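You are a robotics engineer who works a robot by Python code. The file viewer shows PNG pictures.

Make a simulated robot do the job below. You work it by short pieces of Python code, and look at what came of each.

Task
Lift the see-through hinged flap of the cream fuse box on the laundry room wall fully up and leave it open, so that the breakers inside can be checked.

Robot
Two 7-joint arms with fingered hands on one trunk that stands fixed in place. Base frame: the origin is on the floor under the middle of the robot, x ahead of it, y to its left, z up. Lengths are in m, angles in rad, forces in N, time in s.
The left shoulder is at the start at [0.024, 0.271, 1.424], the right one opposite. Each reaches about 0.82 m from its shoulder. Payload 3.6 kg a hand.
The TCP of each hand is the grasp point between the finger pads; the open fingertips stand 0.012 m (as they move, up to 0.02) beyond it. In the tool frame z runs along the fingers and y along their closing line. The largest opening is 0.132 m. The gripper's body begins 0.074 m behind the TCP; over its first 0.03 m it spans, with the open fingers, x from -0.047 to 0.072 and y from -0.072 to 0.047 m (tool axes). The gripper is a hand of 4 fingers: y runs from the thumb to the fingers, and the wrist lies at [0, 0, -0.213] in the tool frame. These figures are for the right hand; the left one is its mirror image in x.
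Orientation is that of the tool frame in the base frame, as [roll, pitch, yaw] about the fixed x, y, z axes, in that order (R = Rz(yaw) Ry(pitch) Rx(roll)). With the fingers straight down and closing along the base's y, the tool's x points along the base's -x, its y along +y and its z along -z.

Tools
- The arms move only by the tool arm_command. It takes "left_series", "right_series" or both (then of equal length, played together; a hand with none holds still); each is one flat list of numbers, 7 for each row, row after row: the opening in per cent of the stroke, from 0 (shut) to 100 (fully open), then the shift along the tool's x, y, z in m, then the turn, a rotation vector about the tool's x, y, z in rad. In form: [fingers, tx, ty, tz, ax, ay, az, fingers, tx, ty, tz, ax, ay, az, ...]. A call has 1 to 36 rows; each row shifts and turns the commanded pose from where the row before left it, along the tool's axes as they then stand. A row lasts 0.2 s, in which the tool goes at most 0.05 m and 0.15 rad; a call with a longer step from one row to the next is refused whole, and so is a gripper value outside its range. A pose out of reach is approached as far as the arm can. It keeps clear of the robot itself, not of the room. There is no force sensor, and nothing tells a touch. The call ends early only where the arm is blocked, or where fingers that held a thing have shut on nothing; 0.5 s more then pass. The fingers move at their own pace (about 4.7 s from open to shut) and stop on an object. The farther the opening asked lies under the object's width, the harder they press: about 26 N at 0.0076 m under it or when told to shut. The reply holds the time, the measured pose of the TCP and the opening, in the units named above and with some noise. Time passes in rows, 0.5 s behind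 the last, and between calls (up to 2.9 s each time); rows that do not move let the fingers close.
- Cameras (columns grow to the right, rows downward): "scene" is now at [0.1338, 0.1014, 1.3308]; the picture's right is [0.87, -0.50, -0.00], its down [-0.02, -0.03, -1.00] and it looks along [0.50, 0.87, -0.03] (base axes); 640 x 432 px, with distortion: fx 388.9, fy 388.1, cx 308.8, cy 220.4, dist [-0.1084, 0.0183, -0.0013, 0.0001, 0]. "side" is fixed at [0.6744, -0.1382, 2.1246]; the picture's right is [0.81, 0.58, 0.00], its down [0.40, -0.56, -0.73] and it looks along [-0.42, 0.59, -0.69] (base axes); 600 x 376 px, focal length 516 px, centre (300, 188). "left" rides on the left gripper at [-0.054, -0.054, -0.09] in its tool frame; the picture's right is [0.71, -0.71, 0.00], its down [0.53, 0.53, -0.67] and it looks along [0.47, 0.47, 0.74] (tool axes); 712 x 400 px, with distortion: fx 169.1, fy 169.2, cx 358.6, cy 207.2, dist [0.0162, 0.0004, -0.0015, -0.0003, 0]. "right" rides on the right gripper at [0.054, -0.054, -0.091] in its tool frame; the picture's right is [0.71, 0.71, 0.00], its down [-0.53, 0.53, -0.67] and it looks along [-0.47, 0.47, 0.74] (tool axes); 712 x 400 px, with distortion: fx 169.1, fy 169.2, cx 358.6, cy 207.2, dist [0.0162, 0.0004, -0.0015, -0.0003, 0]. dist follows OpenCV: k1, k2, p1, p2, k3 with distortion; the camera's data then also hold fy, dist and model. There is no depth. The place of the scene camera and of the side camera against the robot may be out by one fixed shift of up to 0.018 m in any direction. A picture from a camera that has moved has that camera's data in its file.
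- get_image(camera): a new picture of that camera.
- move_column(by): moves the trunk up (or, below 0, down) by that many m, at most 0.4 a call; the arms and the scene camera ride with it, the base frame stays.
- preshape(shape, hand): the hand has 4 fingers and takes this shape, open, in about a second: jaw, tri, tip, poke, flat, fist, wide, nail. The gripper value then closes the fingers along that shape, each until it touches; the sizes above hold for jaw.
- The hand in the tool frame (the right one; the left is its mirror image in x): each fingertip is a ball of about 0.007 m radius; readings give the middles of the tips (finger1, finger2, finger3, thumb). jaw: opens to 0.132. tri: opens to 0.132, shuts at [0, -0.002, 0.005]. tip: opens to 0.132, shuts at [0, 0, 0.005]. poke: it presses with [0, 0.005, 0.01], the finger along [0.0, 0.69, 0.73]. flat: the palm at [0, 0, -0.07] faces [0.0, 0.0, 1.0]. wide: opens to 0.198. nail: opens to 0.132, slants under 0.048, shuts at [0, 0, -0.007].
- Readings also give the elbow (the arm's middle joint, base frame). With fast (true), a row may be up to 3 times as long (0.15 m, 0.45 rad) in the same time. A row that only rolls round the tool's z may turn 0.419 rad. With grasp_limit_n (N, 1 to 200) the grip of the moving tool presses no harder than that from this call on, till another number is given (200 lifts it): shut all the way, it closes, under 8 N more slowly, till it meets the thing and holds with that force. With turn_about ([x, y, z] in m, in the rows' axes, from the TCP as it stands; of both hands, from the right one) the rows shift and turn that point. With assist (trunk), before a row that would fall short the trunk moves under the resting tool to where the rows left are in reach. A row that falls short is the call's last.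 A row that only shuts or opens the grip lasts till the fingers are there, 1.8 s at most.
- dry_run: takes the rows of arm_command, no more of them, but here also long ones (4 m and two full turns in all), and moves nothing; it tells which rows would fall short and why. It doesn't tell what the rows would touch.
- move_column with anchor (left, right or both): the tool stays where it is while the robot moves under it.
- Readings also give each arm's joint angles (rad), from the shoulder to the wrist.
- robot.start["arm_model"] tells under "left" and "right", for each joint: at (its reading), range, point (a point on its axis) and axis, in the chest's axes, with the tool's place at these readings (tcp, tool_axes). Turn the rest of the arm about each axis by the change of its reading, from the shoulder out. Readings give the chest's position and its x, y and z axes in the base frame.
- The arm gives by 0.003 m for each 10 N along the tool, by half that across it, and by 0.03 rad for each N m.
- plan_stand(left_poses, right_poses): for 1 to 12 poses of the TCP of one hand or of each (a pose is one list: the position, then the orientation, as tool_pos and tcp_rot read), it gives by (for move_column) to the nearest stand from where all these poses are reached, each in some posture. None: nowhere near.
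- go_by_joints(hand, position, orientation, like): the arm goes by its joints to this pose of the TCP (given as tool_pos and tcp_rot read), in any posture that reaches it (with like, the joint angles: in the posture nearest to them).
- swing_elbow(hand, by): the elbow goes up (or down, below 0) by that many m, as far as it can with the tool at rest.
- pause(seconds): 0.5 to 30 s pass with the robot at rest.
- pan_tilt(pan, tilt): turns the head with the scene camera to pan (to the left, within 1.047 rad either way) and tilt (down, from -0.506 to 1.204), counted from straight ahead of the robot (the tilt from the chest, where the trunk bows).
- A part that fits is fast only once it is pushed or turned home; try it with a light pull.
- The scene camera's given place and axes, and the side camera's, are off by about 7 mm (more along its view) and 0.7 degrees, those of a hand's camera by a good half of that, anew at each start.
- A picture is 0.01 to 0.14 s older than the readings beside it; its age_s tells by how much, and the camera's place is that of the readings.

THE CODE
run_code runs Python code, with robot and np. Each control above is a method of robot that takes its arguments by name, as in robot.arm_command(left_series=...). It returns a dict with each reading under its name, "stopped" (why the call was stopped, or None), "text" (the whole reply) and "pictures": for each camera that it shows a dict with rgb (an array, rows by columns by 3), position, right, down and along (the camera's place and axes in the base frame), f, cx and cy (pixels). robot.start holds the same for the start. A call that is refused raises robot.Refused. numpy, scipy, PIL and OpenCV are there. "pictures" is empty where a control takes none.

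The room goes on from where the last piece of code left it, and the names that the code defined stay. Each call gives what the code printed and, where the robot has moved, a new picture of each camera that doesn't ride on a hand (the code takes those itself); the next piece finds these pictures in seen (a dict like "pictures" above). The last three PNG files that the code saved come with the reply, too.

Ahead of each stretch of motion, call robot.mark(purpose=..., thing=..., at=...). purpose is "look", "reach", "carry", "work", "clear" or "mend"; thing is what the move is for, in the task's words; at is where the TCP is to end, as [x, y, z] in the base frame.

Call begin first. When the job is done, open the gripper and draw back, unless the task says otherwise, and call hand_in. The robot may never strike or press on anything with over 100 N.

Request:
begin()

```text
The code runs in /workdir/runs/start0.
clock: 0.0
left_tool_pos: [0.183, 0.2247, 1.611]
left_tcp_rot: [3.141, 0.001, 3.141]
left_opening: 0.1319
left_shape: jaw
left_fingertips: [[-0.0726, 0.0004, 0.0054], [-0.0001, 0.0729, 0.0054], [0.0729, 0.0006, 0.0043], [0.0007, -0.0729, 0.0045]]
left_joint angles: [2.936, 1.285, -1.803, 1.73, -0.375, 2.011, -0.421]
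left_elbow: [0.0686, 0.4469, 1.6752]
right_tool_pos: [0.2908, 0.0143, 1.5729]
right_tcp_rot: [3.141, 0.0, 3.138]
right_opening: 0.1319
right_shape: jaw
right_fingertips: [[0.0715, 0.0002, 0.0044], [0.0002, 0.0716, 0.0057], [-0.0724, -0.0001, 0.0053], [0.0002, -0.0733, 0.0052]]
right_joint angles: [2.669, 0.546, -1.693, 1.176, -0.447, 1.796, 2.754]
right_elbow: [0.1738, -0.2375, 1.6986]
trunk travel left (down, up): [-0.662, 0.014]
chest position: [0.0003, -0.0013, 1.3854]
chest axes: [[1.0, -0.0003, -0.0003], [0.0003, 1.0, 0.0], [0.0003, 0.0, 1.0]]
head pan, tilt: [1.051, 0.03]
at 0 s; pictures: scene, side
```

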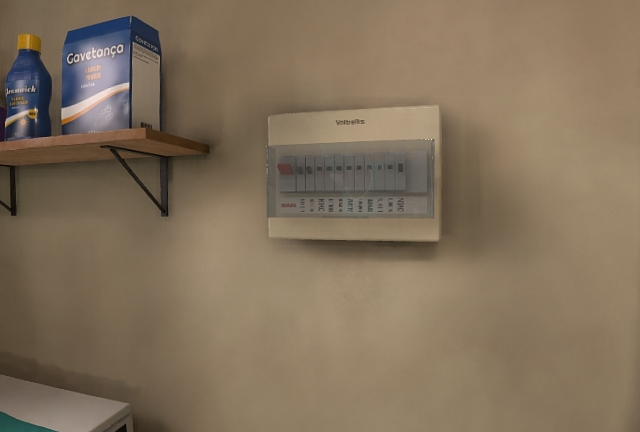

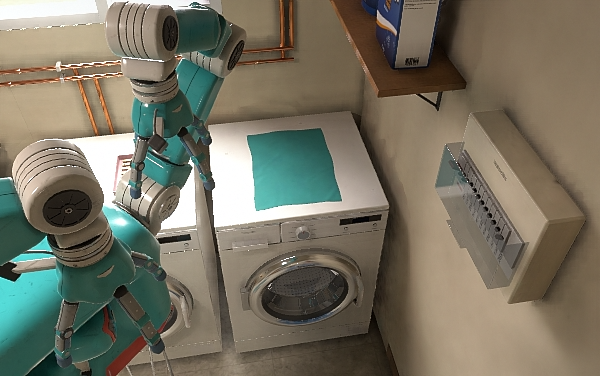

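```python
from PIL import Image
import cv2, json
print(robot.start.keys())
P=robot.start['pictures']
for k,v in P.items():
    print(k,{a:b for a,b in v.items() if a!='rgb'})
def crop(rgb,box,s,name):
    im=Image.fromarray(rgb).crop(box); im=im.resize((im.width*s,im.height*s),Image.BICUBIC); im.save(name)
crop(P['scene']['rgb'],(250,90,460,260),6,'a.png')
crop(P['side']['rgb'],(420,95,600,320),6,'b.png')
print(robot.start['arm_model'])
```

```text
dict_keys(['stopped', 'text', 'clock', 'left_tool_pos', 'left_tcp_rot', 'left_opening', 'left_shape', 'left_fingertips', 'left_joint angles', 'left_elbow', 'right_tool_pos', 'right_tcp_rot', 'right_opening', 'right_shape', 'right_fingertips', 'right_joint angles', 'right_elbow', 'trunk travel left (down, up)', 'chest position', 'chest axes', 'head pan, tilt', 'pictures', 'arm_model'])
scene {'position': array([0.1338, 0.1014, 1.3308]), 'right': array([ 8.673e-01, -4.978e-01, -4.000e-04]), 'down': array([-0.0153, -0.0258, -0.9996]), 'along': array([ 0.4976,  0.8669, -0.03  ]), 'f': 388.9, 'cx': 308.8, 'cy': 220.4, 'fy': 388.1, 'dist': array([-1.084e-01,  1.830e-02, -1.300e-03,  1.000e-04,  0.000e+00]), 'model': 'radial', 'age_s': 0.047}
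right {'position': array([ 0.2361, -0.0408,  1.6636]), 'right': array([-0.706 ,  0.7082,  0.0034]), 'down': array([0.5277, 0.5228, 0.6694]), 'along': array([ 0.4724,  0.4744, -0.7429]), 'f': 169.1, 'cx': 358.6, 'cy': 207.2, 'fy': 169.2, 'dist': array([ 0.0162,  0.0004, -0.0015, -0.0003,  0.    ]), 'model': 'radial', 'age_s': 0.03}
left {'position': array([0.2374, 0.1698, 1.7019]), 'right': array([-7.079e-01, -7.063e-01,  6.000e-04]), 'down': array([-0.525 ,  0.5268,  0.6685]), 'along': array([-0.4725,  0.4729, -0.7437]), 'f': 169.1, 'cx': 358.6, 'cy': 207.2, 'fy': 169.2, 'dist': array([ 0.0162,  0.0004, -0.0015, -0.0003,  0.    ]), 'model': 'radial', 'age_s': 0.031}
side {'position': array([ 0.6744, -0.1382,  2.1246]), 'right': array([0.8141, 0.5807, 0.    ]), 'down': array([ 0.399 , -0.5593, -0.7266]), 'along': array([-0.422 ,  0.5916, -0.687 ]), 'f': 516.5, 'cx': 300.0, 'cy': 188.0, 'age_s': 0.045}
{'left': {'at': [2.93564, 1.28526, -1.8038, 1.7298, -0.37594, 2.01114, -0.4201], 'range': [[-1.15192, 2.96706], [-0.40143, 2.56563], [-2.56563, 2.56563], [0.03491, 2.51327], [-2.86234, 2.86234], [-2.00713, 2.00713], [-3.00197, 3.00197]], 'point': [[0.0193, 0.2145, 0.0015], [0.0234, 0.2708, 0.0395], [0.034, 0.3304, 0.1109], [0.07, 0.4479, 0.2938], [0.109, 0.3868, 0.3576], [0.1812, 0.225, 0.4412], [0.1813, 0.225, 0.3862]], 'axis': [[0.0001, -0.9553, -0.2956], [-0.979, -0.0604, 0.1949], [-0.1126, -0.6364, -0.7631], [0.9133, 0.2363, -0.3319], [-0.3687, 0.8258, -0.4267], [0.9131, 0.4078, 0.0003], [-0.0004, 0.0003, 1.0]], 'slides': [False, False, False, False, False, False, False], 'tcp': [0.1813, 0.225, 0.2283], 'tool_axes': [[-1.0, 0.0001, -0.0004], [0.0001, 1.0, -0.0003], [0.0004, -0.0003, -1.0]]}, 'right': {'at': [2.66913, 0.54699, -1.69262, 1.17653, -0.44663, 1.79525, 2.75361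], 'range': [[-1.15192, 2.96706], [-0.40143, 2.56563], [-2.56563, 2.56563], [0.03491, 2.51327], [-2.86234, 2.86234], [-2.00713, 2.00713], [-3.00197, 3.00197]], 'point': [[0.0193, -0.2146, 0.0015], [0.0285, -0.2714, 0.0378], [0.0697, -0.2694, 0.1218], [0.1724, -0.2365, 0.314], [0.216, -0.1637, 0.3602], [0.2887, 0.0127, 0.4041], [0.2887, 0.0128, 0.3491]], 'axis': [[-0.0001, -0.9554, 0.2955], [0.8907, -0.1345, -0.4343], [0.4408, 0.0215, 0.8973], [-0.8705, 0.2538, 0.4216], [0.3713, 0.9011, 0.2241], [-0.9247, 0.3808, 0.0007], [-0.0001, 0.0016, -1.0]], 'slides': [False, False, False, False, False, False, False], 'tcp': [0.2887, 0.0131, 0.1912], 'tool_axes': [[-1.0, 0.0027, 0.0001], [0.0027, 1.0, 0.0016], [-0.0001, 0.0016, -1.0]]}}
at 0 s; pictures: a.png, b.png
```

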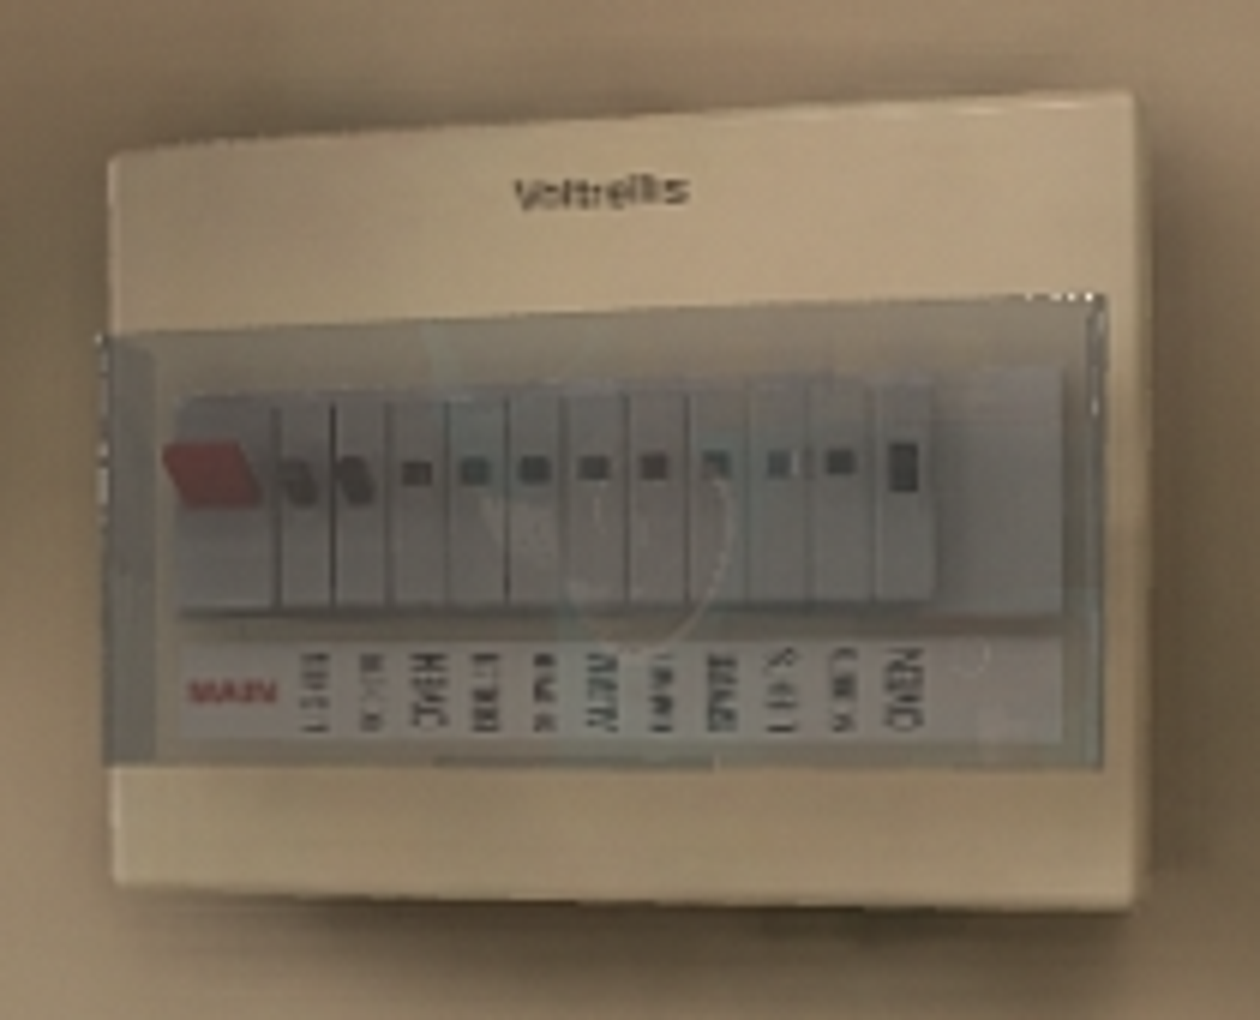

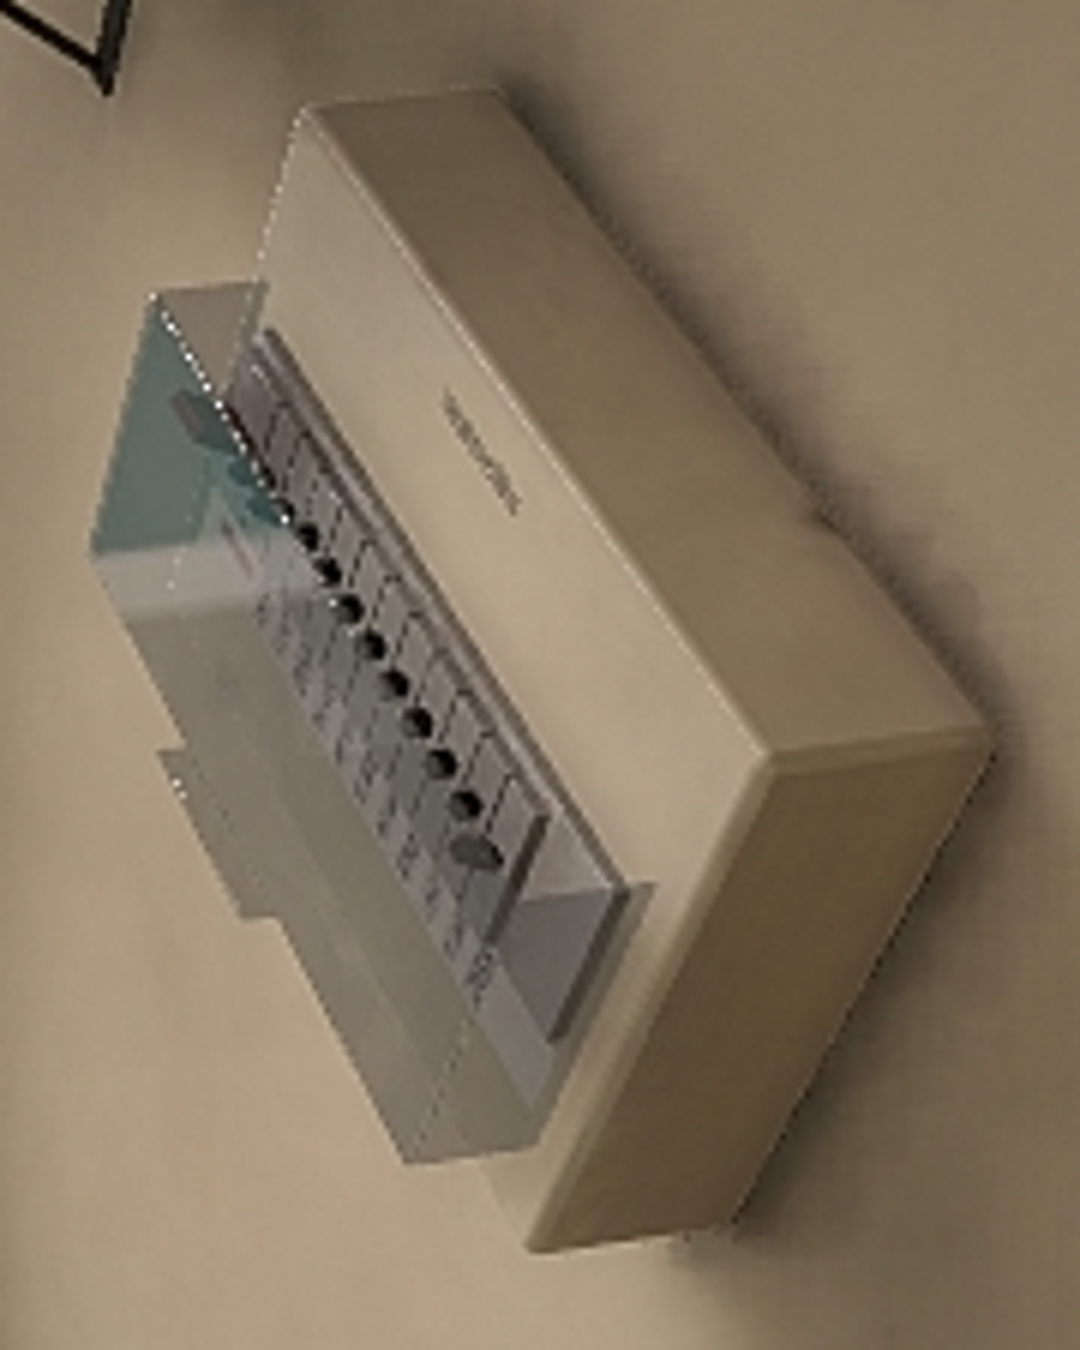

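```python
def grab(cam,n=1):
    acc=None
    for i in range(n):
        p=robot.get_image(camera=cam)['pictures'][cam]
        acc=p['rgb'].astype(float) if acc is None else acc+p['rgb']
    p=dict(p); p['rgb']=(acc/n).round().astype(np.uint8); return p
S0=grab('scene',6); D0=grab('side',6)
def ray(p,uv):
    K=np.array([[p['f'],0,p['cx']],[0,p.get('fy',p['f']),p['cy']],[0,0,1]])
    d=np.array(p['dist']) if 'dist' in p else np.zeros(5)
    x,y=cv2.undistortPoints(np.array([[uv]],float),K,d)[0,0]
    r=x*np.array(p['right'])+y*np.array(p['down'])+np.array(p['along'])
    return np.array(p['position']),r/np.linalg.norm(r)
def proj(p,X):
    X=np.atleast_2d(X)-p['position']
    c=np.stack([X@p['right'],X@p['down'],X@p['along']],1)
    K=np.array([[p['f'],0,p['cx']],[0,p.get('fy',p['f']),p['cy']],[0,0,1]])
    d=np.array(p['dist']) if 'dist' in p else np.zeros(5)
    return cv2.projectPoints(c,np.zeros(3),np.zeros(3),K,d)[0][:,0]
def tri(*obs):
    A=np.zeros((3,3));b=np.zeros(3);rs=[ray(p,uv) for p,uv in obs]
    for o,r in rs:
        M=np.eye(3)-np.outer(r,r);A+=M;b+=M@o
    X=np.linalg.solve(A,b)
    return X,[np.linalg.norm(np.cross(X-o,r)) for o,r in rs]
np.set_printoptions(precision=4,suppress=True)
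sa=lambda x,y:(250+x/6-.5,90+y/6-.5); sb=lambda x,y:(420+x/6-.5,95+y/6-.5)
pts={'boxTL':((110,155),(303,108)),'boxTR':((1135,92),(768,762)),'boxBR':((1135,908),(530,1252)),
'flapTL':((100,337),(152,295)),'flapBL':((103,767),(90,553)),'flapBR':((1103,768),(405,1163)),'lipL':((433,765),(158,752)),'lipR':((715,765),(243,918))}
for k,(a,b) in pts.items(): print(k,*tri((S0,sa(*a)),(D0,sb(*b))))
crop(S0['rgb'],(250,90,460,260),6,'a.png')
crop(D0['rgb'],(420,95,600,320),6,'b.png')
Image.fromarray(np.vstack([P['left']['rgb'],P['right']['rgb']])).save('c.png')
```

```text
boxTL [0.4424 0.7873 1.5072] [np.float64(0.006224709892315681), np.float64(0.006224709892315654)]
boxTR [0.6661 0.5663 1.5093] [np.float64(0.005008823635838514), np.float64(0.005008823635838588)]
boxBR [0.6672 0.5684 1.2727] [np.float64(0.0033207046602061144), np.float64(0.0033207046602061496)]
flapTL [0.4197 0.7449 1.4413] [np.float64(0.005365589353056304), np.float64(0.005365589353056388)]
flapBL [0.4206 0.7476 1.3129] [np.float64(0.004110780810389393), np.float64(0.004110780810389693)]
flapBR [0.6241 0.5427 1.3149] [np.float64(0.002896579164939057), np.float64(0.00289657916493897)]
lipL [0.4857 0.6641 1.3144] [np.float64(0.003888527636077876), np.float64(0.0038885276360777236)]
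lipR [0.542  0.6078 1.3152] [np.float64(0.0032939700172340074), np.float64(0.0032939700172340204)]
at 0 s; pictures: a.png, b.png, c.png
```

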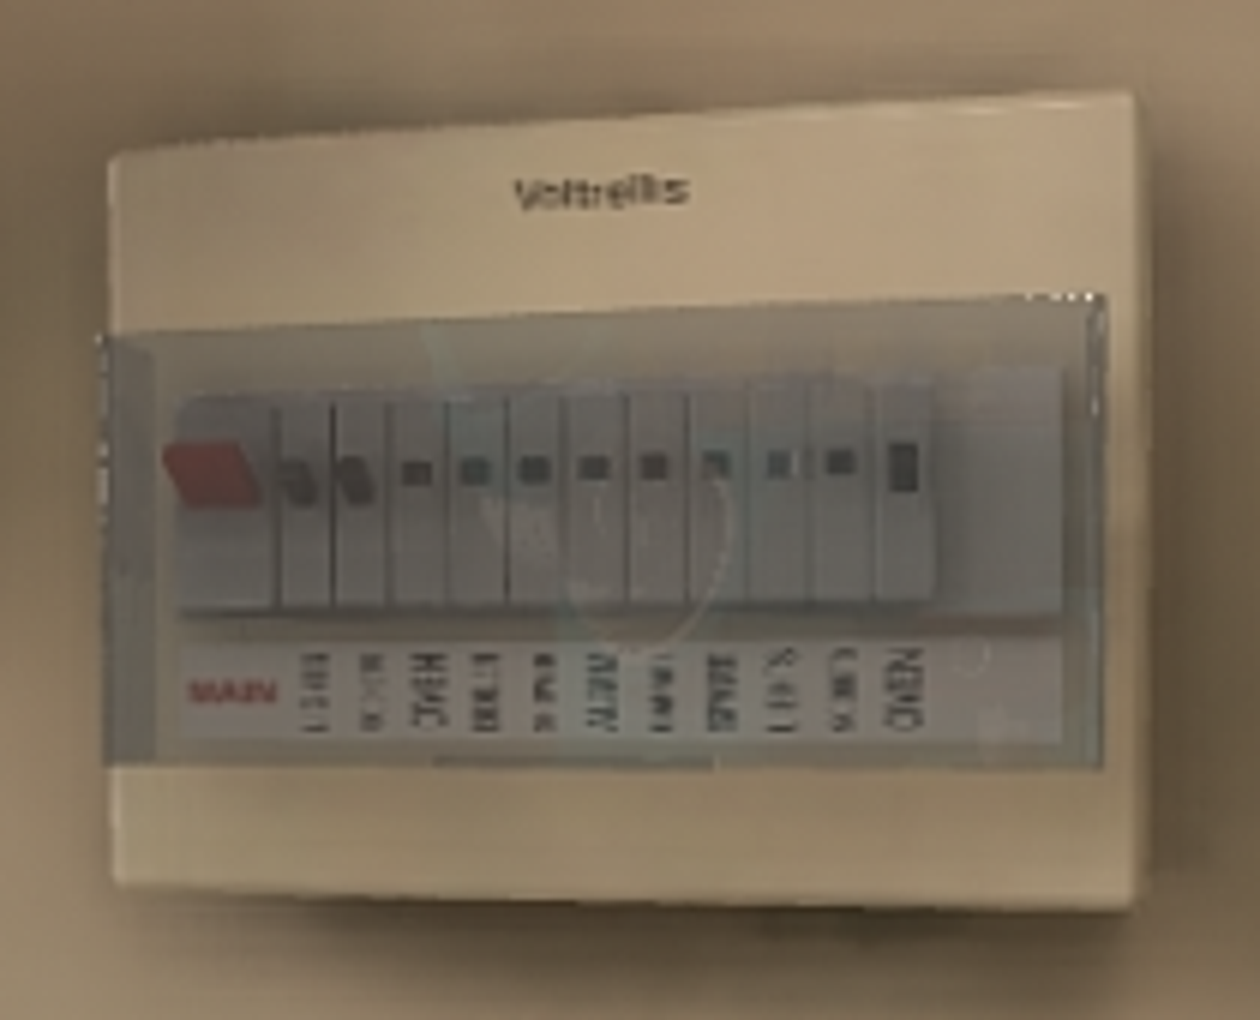

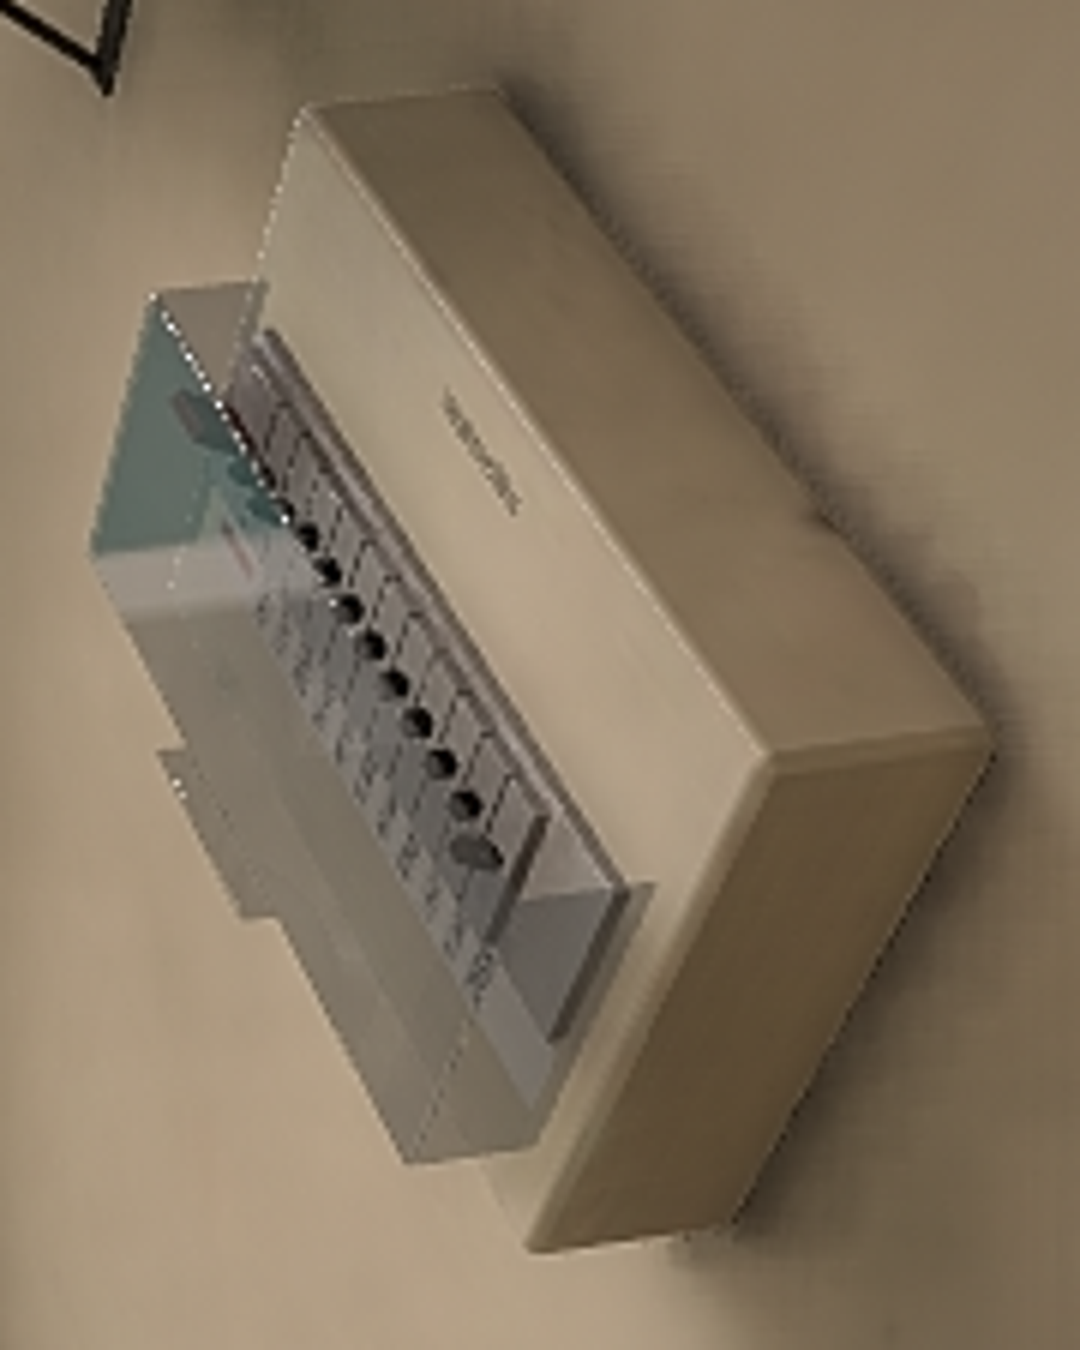

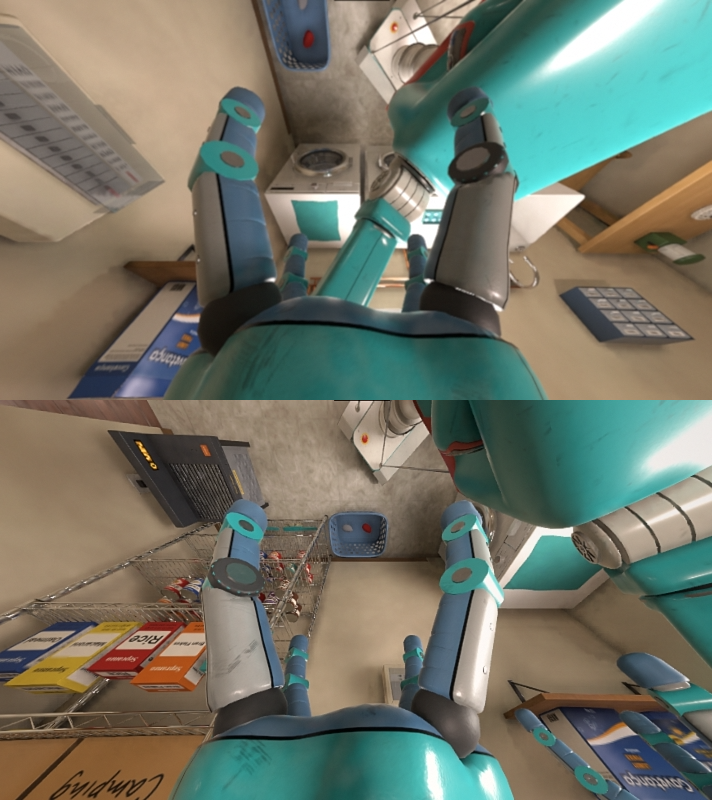

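```python
from scipy.spatial.transform import Rotation as Ro, Slerp
n=np.array([1,1,0])/2**.5; rr=np.array([1,-1,0])/2**.5; Z=np.array([0,0,1.])
W=lambda u,w,z:u*rr+w*n+z*Z
toW=lambda X:np.array([np.dot(X,rr),np.dot(X,n),X[2]])
def Rtool(p):
    z=n*np.cos(p)+Z*np.sin(p); y=-n*np.sin(p)+Z*np.cos(p); return np.stack([np.cross(y,z),y,z],1)
def pose(s,h='left'): return np.array(s[h+'_tool_pos']),Ro.from_euler('xyz',s[h+'_tcp_rot']).as_matrix()
def overlay(p,box,s,name,pts=(),segs=()):
    im=np.array(Image.fromarray(p['rgb']).crop(box).resize(((box[2]-box[0])*s,(box[3]-box[1])*s),Image.BICUBIC))
    f=lambda X:((proj(p,X)+.5-np.array(box[:2]))*s)
    for X in pts:
        q=f(X)[0]; cv2.circle(im,(int(q[0]),int(q[1])),3,(255,0,0),-1)
    for a,b in segs:
        q=f(np.linspace(a,b,20)); cv2.polylines(im,[q.astype(np.int32)],False,(255,255,0),1)
    Image.fromarray(im).save(name)
st=robot.start
tips=[]
for h in('left','right'):
    p0,R0=pose(st,h); tips+=[p0+R0@np.array(t) for t in st[h+'_fingertips']]
overlay(D0,(20,130,240,376),5,'a.png',tips)
X0={k:tri((S0,sa(*a)),(D0,sb(*b)))[0] for k,(a,b) in pts.items()}
for k,v in X0.items(): print(k,toW(v))
L0=grab('left',4)
overlay(L0,(0,0,200,260),5,'b.png',list(X0.values()))
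print('shelf',toW(tri((S0,(146,129)),(D0,(378,91)))[0]),toW(tri((S0,(209,145)),(D0,(466,83)))[0]))
def rows_from(p,R,poses,g):
    out=[]
    for q,Q in poses:
        out+= [g]+list(R.T@(q-p))+list(Ro.from_matrix(R.T@Q).as_rotvec()); p,R=q,Q
    return [float(x) for x in out]
def line(p,R,q,Q,N,ease=True):
    sl=Slerp([0,1],Ro.from_matrix([R,Q])); t=np.arange(1,N+1)/N
    if ease: t=0.5*t+0.5*(3*t**2-2*t**3)
    return [(p+(q-p)*a,sl(min(a,1)).as_matrix()) for a in t]
p0,R0=pose(st)
for pit in (0,15,25):
    ps=line(p0,R0,W(-0.086,0.76,1.28),Rtool(np.radians(pit)),20)
    print(pit,robot.dry_run(left_series=rows_from(p0,R0,ps,100))['text'])
```

```text
boxTL [-0.2439  0.8696  1.5072]
boxTR [0.0706 0.8714 1.5093]
boxBR [0.0699 0.8737 1.2727]
flapTL [-0.2299  0.8235  1.4413]
flapBL [-0.2312  0.8261  1.3129]
flapBR [0.0576 0.825  1.3149]
lipL [-0.1261  0.813   1.3144]
lipR [-0.0466  0.813   1.3152]
shelf [-0.4129  0.7254  1.4651] [-0.4099  0.9386  1.4688]
0 left hand would fall short: row 17, 18, 19, 20 (row 17: joint 3, 5 at its end (1 is at the shoulder); short by 0.015 m and 0.052 rad; another posture of the arm reaches the last pose; with assist the robot looks for a place from which the rows are in reach)
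left fingertips at the last pose, as now bent (base frame): [[0.53, 0.55, 1.28], [0.479, 0.602, 1.353], [0.427, 0.653, 1.28], [0.479, 0.602, 1.207]]
15 left hand would fall short: row 13, 17, 18, 19, 20 (row 13: joint 3, 4 at its end (1 is at the shoulder); short by 0.033 m and 0.122 rad; another posture of the arm reaches the last pose; with assist the robot looks for a place from which the rows are in reach)
left fingertips at the last pose, as now bent (base frame): [[0.53, 0.55, 1.281], [0.465, 0.588, 1.352], [0.427, 0.653, 1.282], [0.492, 0.615, 1.211]]
25 left hand would fall short: row 11, 12, 13, 14, 15, 16, 17, 18, 19, 20 (row 11: joint 3, 4 at its end (1 is at the shoulder); short by 0.01 m and 0.035 rad; another posture of the arm reaches the last pose; with assist the robot looks for a place from which the rows are in reach)
left fingertips at the last pose, as now bent (base frame): [[0.53, 0.55, 1.283], [0.457, 0.58, 1.349], [0.427, 0.653, 1.283], [0.5, 0.623, 1.216]]
at 0 s; pictures: scene, side, a.png, b.png
```

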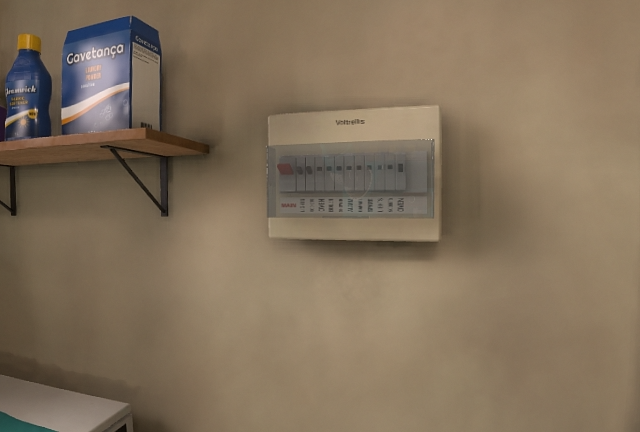

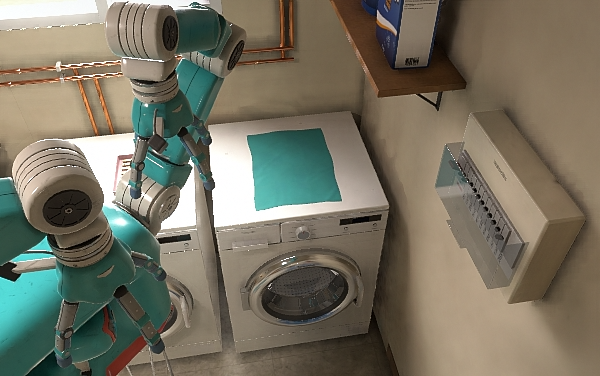

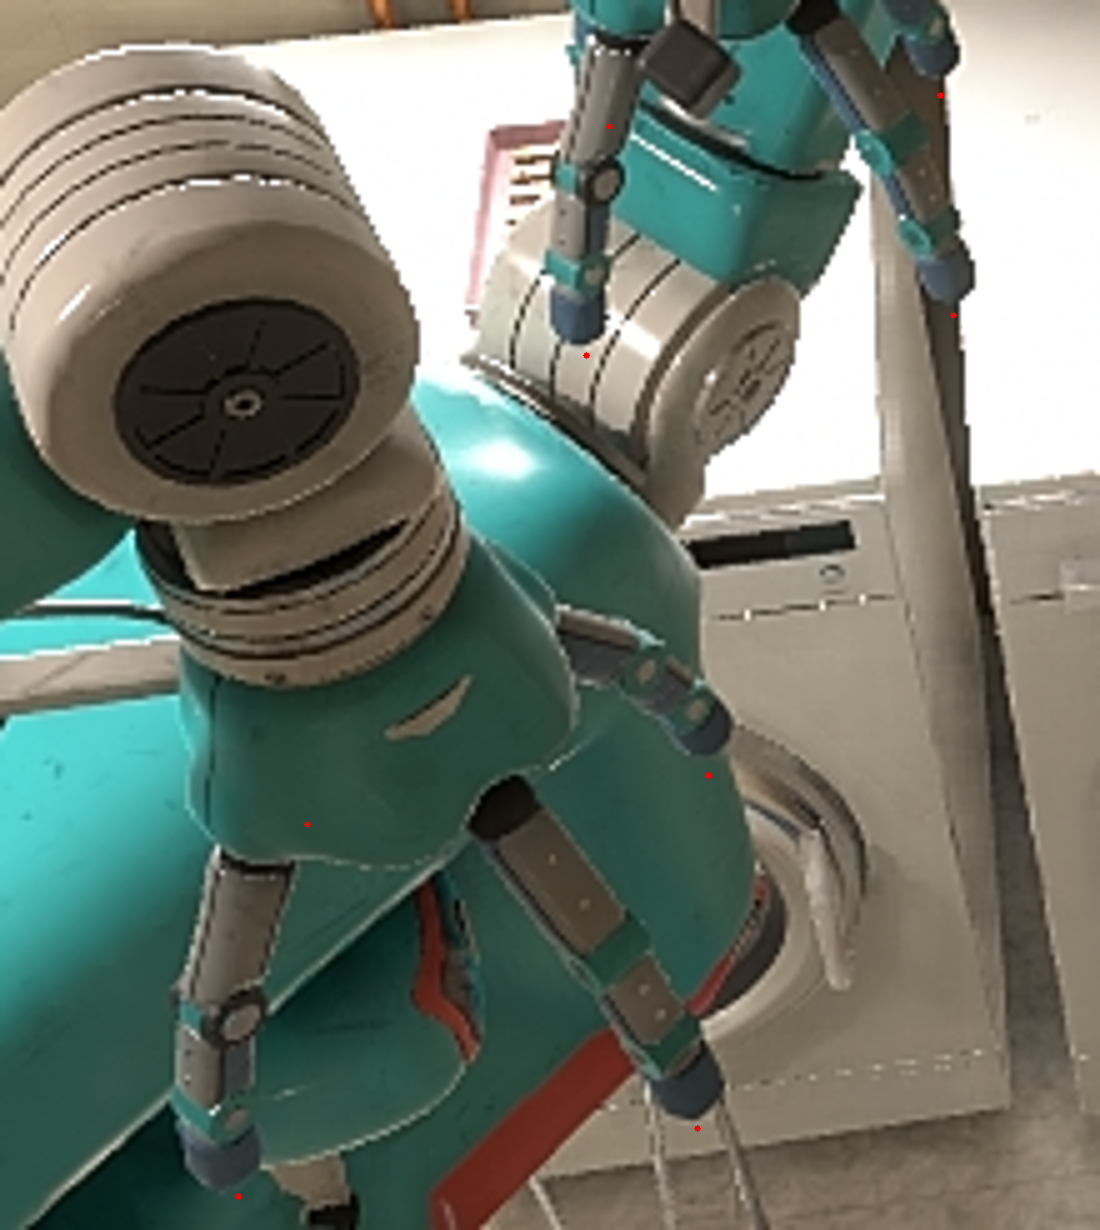

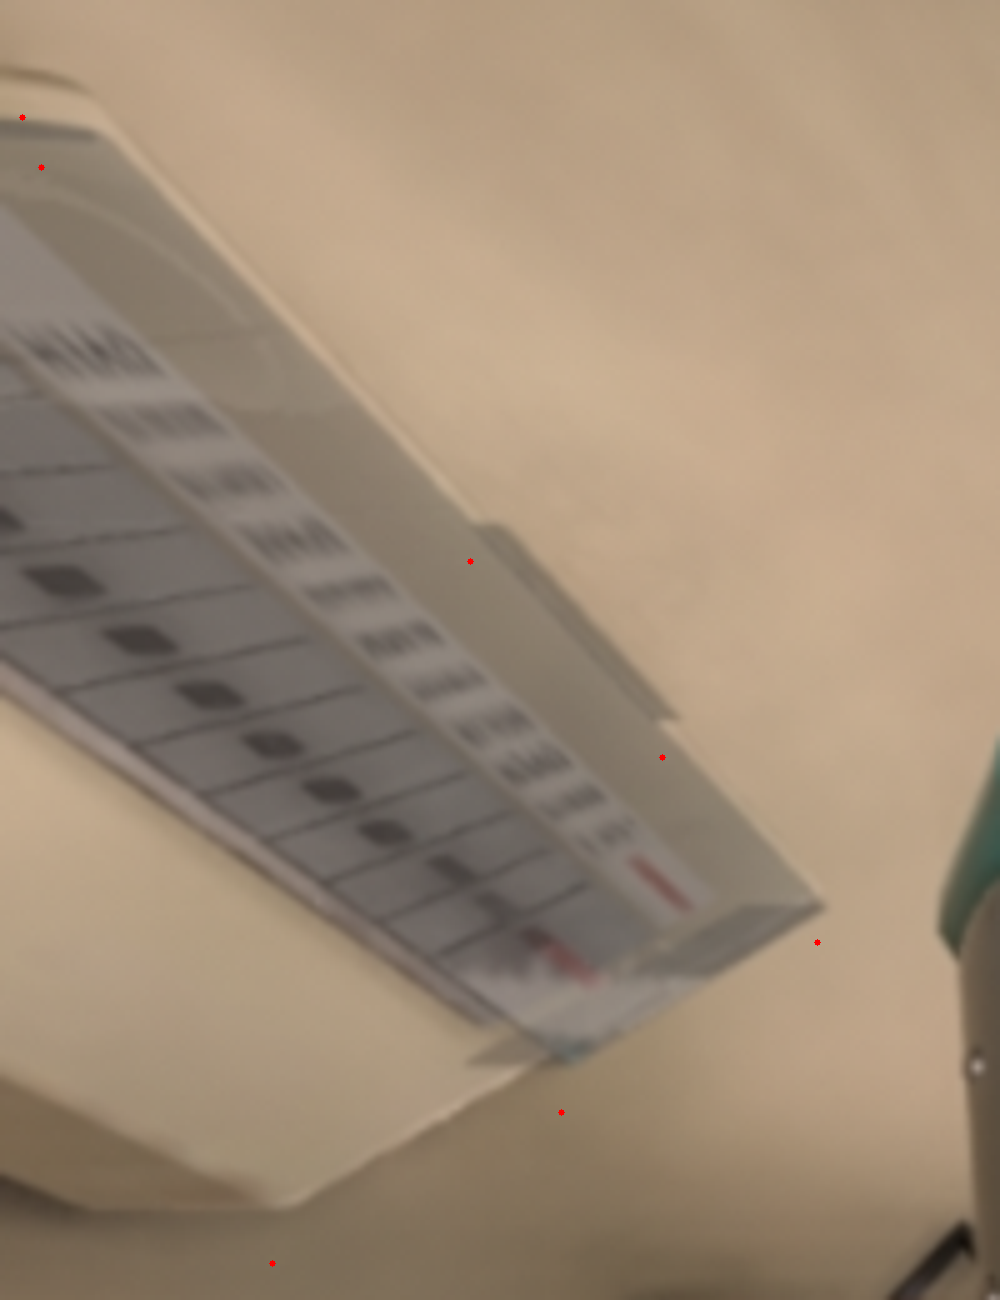

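```python
from scipy.optimize import least_squares
AM=st['arm_model']['left']; at=np.array(AM['at']); rng=np.array(AM['range']); PT=np.array(AM['point']); AX=np.array(AM['axis']); AX/=np.linalg.norm(AX,axis=1)[:,None]
chest=np.array(st['chest position'])
def fk(q,full=False):
    R=np.eye(3);t=np.zeros(3);J=[]
    for i in range(7):
        J.append(R@PT[i]+t+chest)
        Ri=Ro.from_rotvec(AX[i]*(q[i]-at[i])).as_matrix()
        t=t+R@(PT[i]-Ri@PT[i]); R=R@Ri
    p=R@np.array(AM['tcp'])+t+chest; Rt=R@np.array(AM['tool_axes']).T
    return (p,Rt,J) if full else (p,Rt)
def ik(p,R,q0,wq=1e-3):
    def f(q):
        a,b=fk(q); return np.r_[a-p,0.3*Ro.from_matrix(R.T@b).as_rotvec(),wq*(q-q0)]
    s=least_squares(f,np.clip(q0,rng[:,0]+1e-3,rng[:,1]-1e-3),bounds=(rng[:,0],rng[:,1])); return s.x,np.linalg.norm(s.fun[:6])
rs=np.random.RandomState(0)
sols=[]
for i in range(50):
    q,e=ik(W(-0.07,0.78,1.27),Rtool(np.radians(20)),rs.uniform(rng[:,0],rng[:,1]))
    if e<1e-3: sols.append(q)
sols.sort(key=lambda q:np.linalg.norm(q-at))
for q in sols: print(q.round(2),round(np.linalg.norm(q-at),2),'margin',np.minimum(q-rng[:,0],rng[:,1]-q).min().round(2),'elbow',toW(fk(q,1)[2][3]).round(2))

# bundle adjustment with a box model
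def model(m):
    u0,wf,zb,yaw,hw,H,lipd,liphw,dep,bhw,bt,bb=m
    o=W(u0,wf,zb); Rz=Ro.from_rotvec([0,0,yaw]).as_matrix(); f=lambda u,w,z:o+Rz@W(u,w,z)
    return {'boxTL':f(-bhw,dep,bt),'boxTR':f(bhw,dep,bt),'boxBR':f(bhw,dep,bb),'boxBL':f(-bhw,dep,bb),'flapTL':f(-hw,0,H),'flapTR':f(hw,0,H),'flapBL':f(-hw,0,0),'flapBR':f(hw,0,0),'lipL':f(-liphw,-lipd,0.001),'lipR':f(liphw,-lipd,0.001),
    'chTL':f(-hw,dep,H),'chTR':f(hw,dep,H),'chBR':f(hw,dep,0),'chBL':f(-hw,dep,0)}
def adj(p,d,shift=0):
    q=dict(p); B=np.stack([p['right'],p['down'],p['along']],1); B2=B@Ro.from_rotvec(d[3:]).as_matrix()
    q['position']=np.array(p['position'])+B@d[:3]+shift; q['right'],q['down'],q['along']=B2.T; return q
OBS=[]
for k,(a,b) in pts.items(): OBS+=[('scene',S0,k,sa(*a),.6),('side',D0,k,sb(*b),.6)]
OBS+=[('scene',S0,'flapTR',sa(1107,294),.6),('scene',S0,'boxBL',sa(113,884),.6),('side',D0,'chTL',sb(265,280),.6),('side',D0,'chTR',sb(655,883),.6),('side',D0,'chBR',sb(537,1145),.6)]
sl=lambda x,y:(x/5-.5,y/5-.5)
for k,uv in {'boxTL':(285,1212),'flapTL':(570,1065),'flapBL':(826,906),'flapBR':(100,132),'lipL':(682,717),'lipR':(503,523),'chTL':(465,1065)}.items(): OBS.append(('left',L0,k,sl(*uv),.8))
sd=lambda x,y:(20+x/5-.5,130+y/5-.5)
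for uv in [(578,318),(945,277),(931,52),(703,727),(687,1085),(222,1157)]:
    uv=sd(*uv); i=np.argmin([np.linalg.norm(proj(D0,t)[0]-uv) for t in tips]); OBS.append(('side',D0,tips[i],uv,1.5))
m0=np.array([-0.086,0.825,1.314,0,0.144,0.128,0.012,0.04,0.046,0.157,0.194,-0.042])
def cams(x): return {'scene':(x[12:18],x[30:33]),'side':(x[18:24],x[30:33]),'left':(x[24:30],0)}
def solve():
    def res(x):
        M=model(x[:12]);C=cams(x);r=[]
        for c,p,k,uv,s in OBS:
            X=M[k] if isinstance(k,str) else k
            r+=list((proj(adj(p,*C[c]),X)[0]-uv)/s)
        sg=np.r_[[.004,.004,.006,.008,.008,.008]*2,[.0025]*3,[.005]*3,[.008]*3]
        return np.r_[r,x[12:]/sg]
    s=least_squares(res,np.r_[m0,np.zeros(21)],x_scale=0.01); cov=np.linalg.inv(s.jac.T@s.jac)
    print('model',s.x[:12],'\nsd',np.sqrt(np.diag(cov))[:4],'\ncams',s.x[12:],'\ncost',s.cost,len(s.fun),np.abs(s.fun).max()); return s.x
xs=solve()
```

```text
[ 0.91  1.43 -1.54  1.79  2.61  1.66 -0.89] 3.66 margin 0.26 elbow [-0.28  0.51  1.38]
[ 0.64  1.4  -1.18  1.79  2.51  1.58 -1.01] 3.81 margin 0.35 elbow [-0.3   0.5   1.35]
[ 0.09  0.83 -0.12  1.76  2.09  1.02 -1.51] 4.4 margin 0.75 elbow [-0.31  0.41  1.18]
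[ 0.4  -0.07  0.82  1.78 -0.22 -0.07 -0.11] 4.43 margin 0.33 elbow [-0.08  0.31  1.11]
[ 0.41 -0.08  0.83  1.78 -0.05 -0.07 -0.29] 4.44 margin 0.32 elbow [-0.07  0.31  1.11]
[ 0.39 -0.06  0.81  1.78 -0.38 -0.07  0.05] 4.44 margin 0.34 elbow [-0.08  0.31  1.1 ]
[ 0.39 -0.06  0.8   1.78 -0.43 -0.08  0.11] 4.44 margin 0.34 elbow [-0.08  0.31  1.1 ]
[ 0.09  0.73 -0.02  1.76  2.04  0.93 -1.57] 4.47 margin 0.75 elbow [-0.29  0.4   1.16]
[ 0.09  0.7   0.01  1.76  2.03  0.89 -1.59] 4.49 margin 0.75 elbow [-0.29  0.39  1.15]
[ 0.36 -0.04  0.77  1.78 -0.74 -0.09  0.45] 4.51 margin 0.36 elbow [-0.09  0.31  1.1 ]
[ 0.44 -0.11  0.88  1.78  0.49 -0.08 -0.87] 4.55 margin 0.3 elbow [-0.06  0.3   1.11]
[ 0.14  0.37  0.31  1.76  1.91  0.56 -1.8 ] 4.73 margin 0.75 elbow [-0.22  0.35  1.11]
[ 0.14  0.36  0.31  1.76 -1.23 -0.55  1.33] 4.85 margin 0.75 elbow [-0.21  0.35  1.1 ]
[ 0.53 -0.17  1.02  1.78  1.09 -0.17 -1.55] 4.9 margin 0.23 elbow [-0.04  0.3   1.12]
[ 0.09  0.59  0.11  1.76 -1.16 -0.78  1.48] 4.93 margin 0.75 elbow [-0.27  0.38  1.13]
[ 0.22  0.17  0.51  1.77  1.9   0.34 -1.98] 4.94 margin 0.57 elbow [-0.16  0.32  1.09]
[ 0.09  0.67  0.03  1.76 -1.12 -0.87  1.53] 4.95 margin 0.75 elbow [-0.28  0.39  1.15]
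[ 0.98  1.42 -1.63  1.79 -0.51 -1.68  2.29] 4.99 margin 0.33 elbow [-0.28  0.52  1.39]
[ 1.05 -0.27  1.73  1.79 -1.92  0.67  1.07] 4.99 margin 0.13 elbow [0.07 0.32 1.22]
[ 0.81  1.42 -1.41  1.79 -0.57 -1.63  2.21] 4.99 margin 0.37 elbow [-0.29  0.51  1.37]
[ 0.25  0.11  0.57  1.77  1.92  0.27 -2.06] 5.02 margin 0.51 elbow [-0.14  0.32  1.09]
[ 0.59 -0.2   1.11  1.79 -1.95  0.23  1.44] 5.03 margin 0.2 elbow [-0.02  0.3   1.13]
[ 0.39  1.31 -0.82  1.78 -0.75 -1.47  2.  ] 5.05 margin 0.54 elbow [-0.32  0.49  1.31]
[ 0.21  1.15 -0.49  1.77 -0.87 -1.31  1.85] 5.06 margin 0.7 elbow [-0.33  0.46  1.26]
[ 0.26  1.21 -0.59  1.77 -0.83 -1.37  1.9 ] 5.06 margin 0.64 elbow [-0.33  0.47  1.27]
[ 1.3  -0.19  2.08  1.78  1.14 -0.91 -2.22] 5.83 margin 0.22 elbow [0.09 0.35 1.28]
[ 1.61  0.1   2.57  1.77  0.93 -1.3  -2.48] 6.26 margin 0.0 elbow [0.08 0.41 1.38]
model [-0.0755  0.8235  1.3008  0.0038  0.1419  0.1268  0.0128  0.039   0.0449
  0.1552  0.1932 -0.0397] 
sd [0.0035 0.004  0.0041 0.0049] 
cams [ 0.0024  0.0025  0.0047 -0.0026  0.0104  0.0026 -0.0019 -0.0002  0.0011
 -0.0028 -0.0014  0.0013 -0.0008  0.0008 -0.0003  0.0057 -0.0005 -0.0058
  0.0052 -0.0006 -0.0109] 
cost 20.684741254214497 89 2.098302799582825
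at 0 s; pictures: none, as the robot has not moved
```

```python
PIT=np.radians(20); RT=Rtool(PIT); pre=W(-0.0755,0.765,1.268)
for like in ([0.09,0.7,0.01,1.76,2.03,0.89,-1.59],[0.14,0.5,0.2,1.76,-1.2,-0.7,1.4],[0.4,-0.07,0.82,1.78,-0.22,-0.07,-0.11]):
    q,e=ik(pre,RT,np.array(like)); print('goal',q.round(2),e)
    for a in np.linspace(0,1,11):
        p,R,J=fk(at+(q-at)*a,1); d=(pre-p0)/np.linalg.norm(pre-p0)
        print('  ',round(a,1),toW(p).round(2),'dev',np.linalg.norm(np.cross(p-p0,d)).round(2),'zdir',toW(R[:,2]).round(2),'wrist',toW(J[5]).round(2))
    for hw in (0.825,0.868):
        qq=q.copy()
        for th in np.radians([0,30,60,90,120,150]):
            a,b=0.833-hw,-0.112
            X=W(-0.0755,hw+a*np.cos(th)+b*np.sin(th),1.428-a*np.sin(th)+b*np.cos(th))
            qq,e=ik(X,RT,qq); print('    arc',hw,round(np.degrees(th)),toW(X).round(3),qq.round(2),round(e,4))
```

```text
goal [ 0.04  0.69  0.01  1.82  2.03  0.91 -1.61] 4.84283019329924e-07
   0.0 [-0.03  0.29  1.61] dev 0.0 zdir [ 0.  0. -1.] wrist [-0.03  0.29  1.83]
   0.1 [0.   0.25 1.59] dev 0.05 zdir [-0.14 -0.34 -0.93] wrist [0.03 0.32 1.79]
   0.2 [0.02 0.21 1.59] dev 0.07 zdir [-0.3  -0.65 -0.7 ] wrist [0.08 0.35 1.74]
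   0.3 [0.03 0.2  1.62] dev 0.07 zdir [-0.41 -0.85 -0.33] wrist [0.12 0.39 1.69]
   0.4 [0.05 0.23 1.65] dev 0.07 zdir [-0.44 -0.89  0.13] wrist [0.14 0.42 1.63]
   0.5 [0.07 0.3  1.68] dev 0.12 zdir [-0.38 -0.73  0.57] wrist [0.15 0.46 1.56]
   0.6 [0.09 0.41 1.68] dev 0.17 zdir [-0.25 -0.4   0.88] wrist [0.14 0.49 1.49]
   0.7 [0.1  0.53 1.63] dev 0.21 zdir [-0.11  0.02  0.99] wrist [0.12 0.53 1.42]
   0.8 [0.07 0.64 1.53] dev 0.19 zdir [-0.    0.43  0.9 ] wrist [0.07 0.55 1.34]
   0.9 [0.02 0.73 1.4 ] dev 0.12 zdir [0.03 0.75 0.66] wrist [0.01 0.57 1.26]
   1.0 [-0.08  0.77  1.27] dev 0.0 zdir [-0.    0.94  0.34] wrist [-0.08  0.56  1.2 ]
    arc 0.825 0 [-0.076  0.833  1.316] [ 0.22  0.79  0.05  1.63  2.16  0.82 -1.64] 0.0
    arc 0.825 30 [-0.076  0.776  1.327] [ 0.1   0.78  0.06  1.89  2.23  0.94 -1.77] 0.0
    arc 0.825 60 [-0.076  0.732  1.365] [ 0.07  0.81  0.08  2.1   2.35  1.07 -1.93] 0.0
    arc 0.825 90 [-0.076  0.713  1.42 ] [ 0.13  0.89  0.12  2.22  2.51  1.19 -2.08] 0.0
    arc 0.825 120 [-0.076  0.724  1.477] [ 0.26  0.99  0.16  2.2   2.68  1.25 -2.17] 0.0
    arc 0.825 150 [-0.076  0.762  1.521] [ 0.4   1.06  0.17  2.04  2.79  1.18 -2.21] 0.0
    arc 0.868 0 [-0.076  0.833  1.316] [ 0.22  0.79  0.05  1.63  2.16  0.82 -1.64] 0.0
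    arc 0.868 30 [-0.076  0.782  1.349] [ 0.14  0.82  0.07  1.89  2.3   0.96 -1.81] 0.0
    arc 0.868 60 [-0.076  0.754  1.402] [ 0.15  0.9   0.1   2.06  2.47  1.08 -1.98] 0.0
    arc 0.868 90 [-0.076  0.756  1.463] [ 0.26  0.99  0.14  2.07  2.64  1.15 -2.09] 0.0
    arc 0.868 120 [-0.076  0.789  1.514] [ 0.41  1.08  0.14  1.94  2.77  1.11 -2.14] 0.0
    arc 0.868 150 [-0.076  0.842  1.542] [ 0.57  1.11  0.09  1.69  2.8   0.97 -2.15] 0.0
goal [ 0.06  0.48  0.19  1.82 -1.19 -0.7   1.4 ] 5.297915703437495e-07
   0.0 [-0.03  0.29  1.61] dev 0.0 zdir [ 0.  0. -1.] wrist [-0.03  0.29  1.83]
   0.1 [0.06 0.28 1.58] dev 0.1 zdir [ 0.13 -0.12 -0.98] wrist [0.04 0.31 1.79]
   0.2 [0.15 0.27 1.55] dev 0.19 zdir [ 0.26 -0.3  -0.92] wrist [0.09 0.33 1.75]
   0.3 [0.21 0.25 1.53] dev 0.26 zdir [ 0.4  -0.52 -0.76] wrist [0.13 0.36 1.69]
   0.4 [0.27 0.24 1.53] dev 0.31 zdir [ 0.54 -0.69 -0.49] wrist [0.15 0.39 1.64]
   0.5 [0.31 0.27 1.55] dev 0.34 zdir [ 0.67 -0.73 -0.13] wrist [0.16 0.42 1.58]
   0.6 [0.33 0.34 1.57] dev 0.36 zdir [ 0.79 -0.57  0.25] wrist [0.16 0.46 1.51]
   0.7 [0.31 0.46 1.55] dev 0.36 zdir [ 0.83 -0.2   0.52] wrist [0.13 0.51 1.44]
   0.8 [0.24 0.61 1.49] dev 0.31 zdir [0.73 0.29 0.62] wrist [0.09 0.54 1.36]
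   0.9 [0.11 0.72 1.39] dev 0.19 zdir [0.45 0.73 0.52] wrist [0.02 0.57 1.28]
   1.0 [-0.08  0.77  1.27] dev 0.0 zdir [-0.    0.94  0.34] wrist [-0.08  0.56  1.2 ]
    arc 0.825 0 [-0.076  0.833  1.316] [ 0.24  0.61  0.23  1.63 -1.04 -0.65  1.35] 0.0
    arc 0.825 30 [-0.076  0.776  1.327] [ 0.13  0.59  0.2   1.89 -0.94 -0.78  1.21] 0.0
    arc 0.825 60 [-0.076  0.732  1.365] [ 0.1   0.62  0.19  2.1  -0.8  -0.93  1.04] 0.0
    arc 0.825 90 [-0.076  0.713  1.42 ] [ 0.17  0.71  0.21  2.22 -0.64 -1.08  0.89] 0.0
    arc 0.825 120 [-0.076  0.724  1.477] [ 0.3   0.81  0.25  2.2  -0.48 -1.16  0.79] 0.0
    arc 0.825 150 [-0.076  0.762  1.521] [ 0.44  0.9   0.26  2.04 -0.38 -1.12  0.76] 0.0
    arc 0.868 0 [-0.076  0.833  1.316] [ 0.24  0.61  0.23  1.63 -1.04 -0.65  1.35] 0.0
    arc 0.868 30 [-0.076  0.782  1.349] [ 0.16  0.64  0.21  1.9  -0.86 -0.81  1.16] 0.0
    arc 0.868 60 [-0.076  0.754  1.402] [ 0.18  0.72  0.21  2.06 -0.68 -0.96  0.99] 0.0
    arc 0.868 90 [-0.076  0.756  1.463] [ 0.3   0.83  0.23  2.08 -0.51 -1.06  0.87] 0.0
    arc 0.868 120 [-0.076  0.789  1.514] [ 0.44  0.92  0.24  1.94 -0.39 -1.05  0.82] 0.0
    arc 0.868 150 [-0.076  0.842  1.542] [ 0.59  0.97  0.2   1.69 -0.36 -0.92  0.82] 0.0
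goal [ 0.35 -0.1   0.8   1.84 -0.21 -0.08 -0.11] 5.281303576242632e-07
   0.0 [-0.03  0.29  1.61] dev 0.0 zdir [ 0.  0. -1.] wrist [-0.03  0.29  1.83]
   0.1 [0.04 0.24 1.59] dev 0.08 zdir [ 0.03 -0.12 -0.99] wrist [0.04 0.27 1.8 ]
   0.2 [0.09 0.18 1.56] dev 0.15 zdir [ 0.04 -0.34 -0.94] wrist [0.09 0.25 1.76]
   0.3 [0.12 0.12 1.57] dev 0.19 zdir [ 0.01 -0.62 -0.78] wrist [0.12 0.26 1.73]
   0.4 [0.13 0.09 1.6 ] dev 0.19 zdir [-0.04 -0.88 -0.47] wrist [0.14 0.28 1.71]
   0.5 [0.13 0.11 1.67] dev 0.16 zdir [-0.06 -1.   -0.02] wrist [0.14 0.32 1.68]
   0.6 [0.14 0.2  1.73] dev 0.16 zdir [-0.02 -0.88  0.47] wrist [0.14 0.39 1.63]
   0.7 [0.14 0.36 1.75] dev 0.23 zdir [ 0.07 -0.5   0.86] wrist [0.13 0.47 1.56]
   0.8 [0.12 0.55 1.67] dev 0.26 zdir [0.15 0.04 0.99] wrist [0.09 0.54 1.46]
   0.9 [0.05 0.7  1.5 ] dev 0.19 zdir [0.15 0.59 0.79] wrist [0.02 0.58 1.33]
   1.0 [-0.08  0.77  1.27] dev 0.0 zdir [-0.    0.94  0.34] wrist [-0.08  0.56  1.2 ]
    arc 0.825 0 [-0.076  0.833  1.316] [ 0.53  0.09  0.84  1.65 -0.21 -0.15 -0.1 ] 0.0
    arc 0.825 30 [-0.076  0.776  1.327] [ 0.44 -0.03  0.79  1.91 -0.22 -0.26 -0.12] 0.0
    arc 0.825 60 [-0.076  0.732  1.365] [ 0.42 -0.08  0.74  2.12 -0.24 -0.43 -0.15] 0.0
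    arc 0.825 90 [-0.076  0.713  1.42 ] [ 0.51 -0.04  0.72  2.24 -0.26 -0.64 -0.19] 0.0
    arc 0.825 120 [-0.076  0.724  1.477] [ 0.66  0.07  0.72  2.22 -0.27 -0.8  -0.22] 0.0
    arc 0.825 150 [-0.076  0.762  1.521] [ 0.8   0.2   0.74  2.06 -0.26 -0.83 -0.22] 0.0
    arc 0.868 0 [-0.076  0.833  1.316] [ 0.53  0.09  0.84  1.65 -0.21 -0.15 -0.1 ] 0.0
    arc 0.868 30 [-0.076  0.782  1.349] [ 0.48  0.01  0.79  1.91 -0.22 -0.32 -0.13] 0.0
    arc 0.868 60 [-0.076  0.754  1.402] [ 0.52  0.01  0.76  2.08 -0.24 -0.53 -0.16] 0.0
    arc 0.868 90 [-0.076  0.756  1.463] [ 0.65  0.11  0.75  2.1  -0.25 -0.7  -0.19] 0.0
    arc 0.868 120 [-0.076  0.789  1.514] [ 0.8   0.24  0.76  1.96 -0.25 -0.76 -0.2 ] 0.0
    arc 0.868 150 [-0.076  0.842  1.542] [ 0.91  0.36  0.77  1.71 -0.24 -0.67 -0.19] 0.0
at 0 s; pictures: none, as the robot has not moved
```

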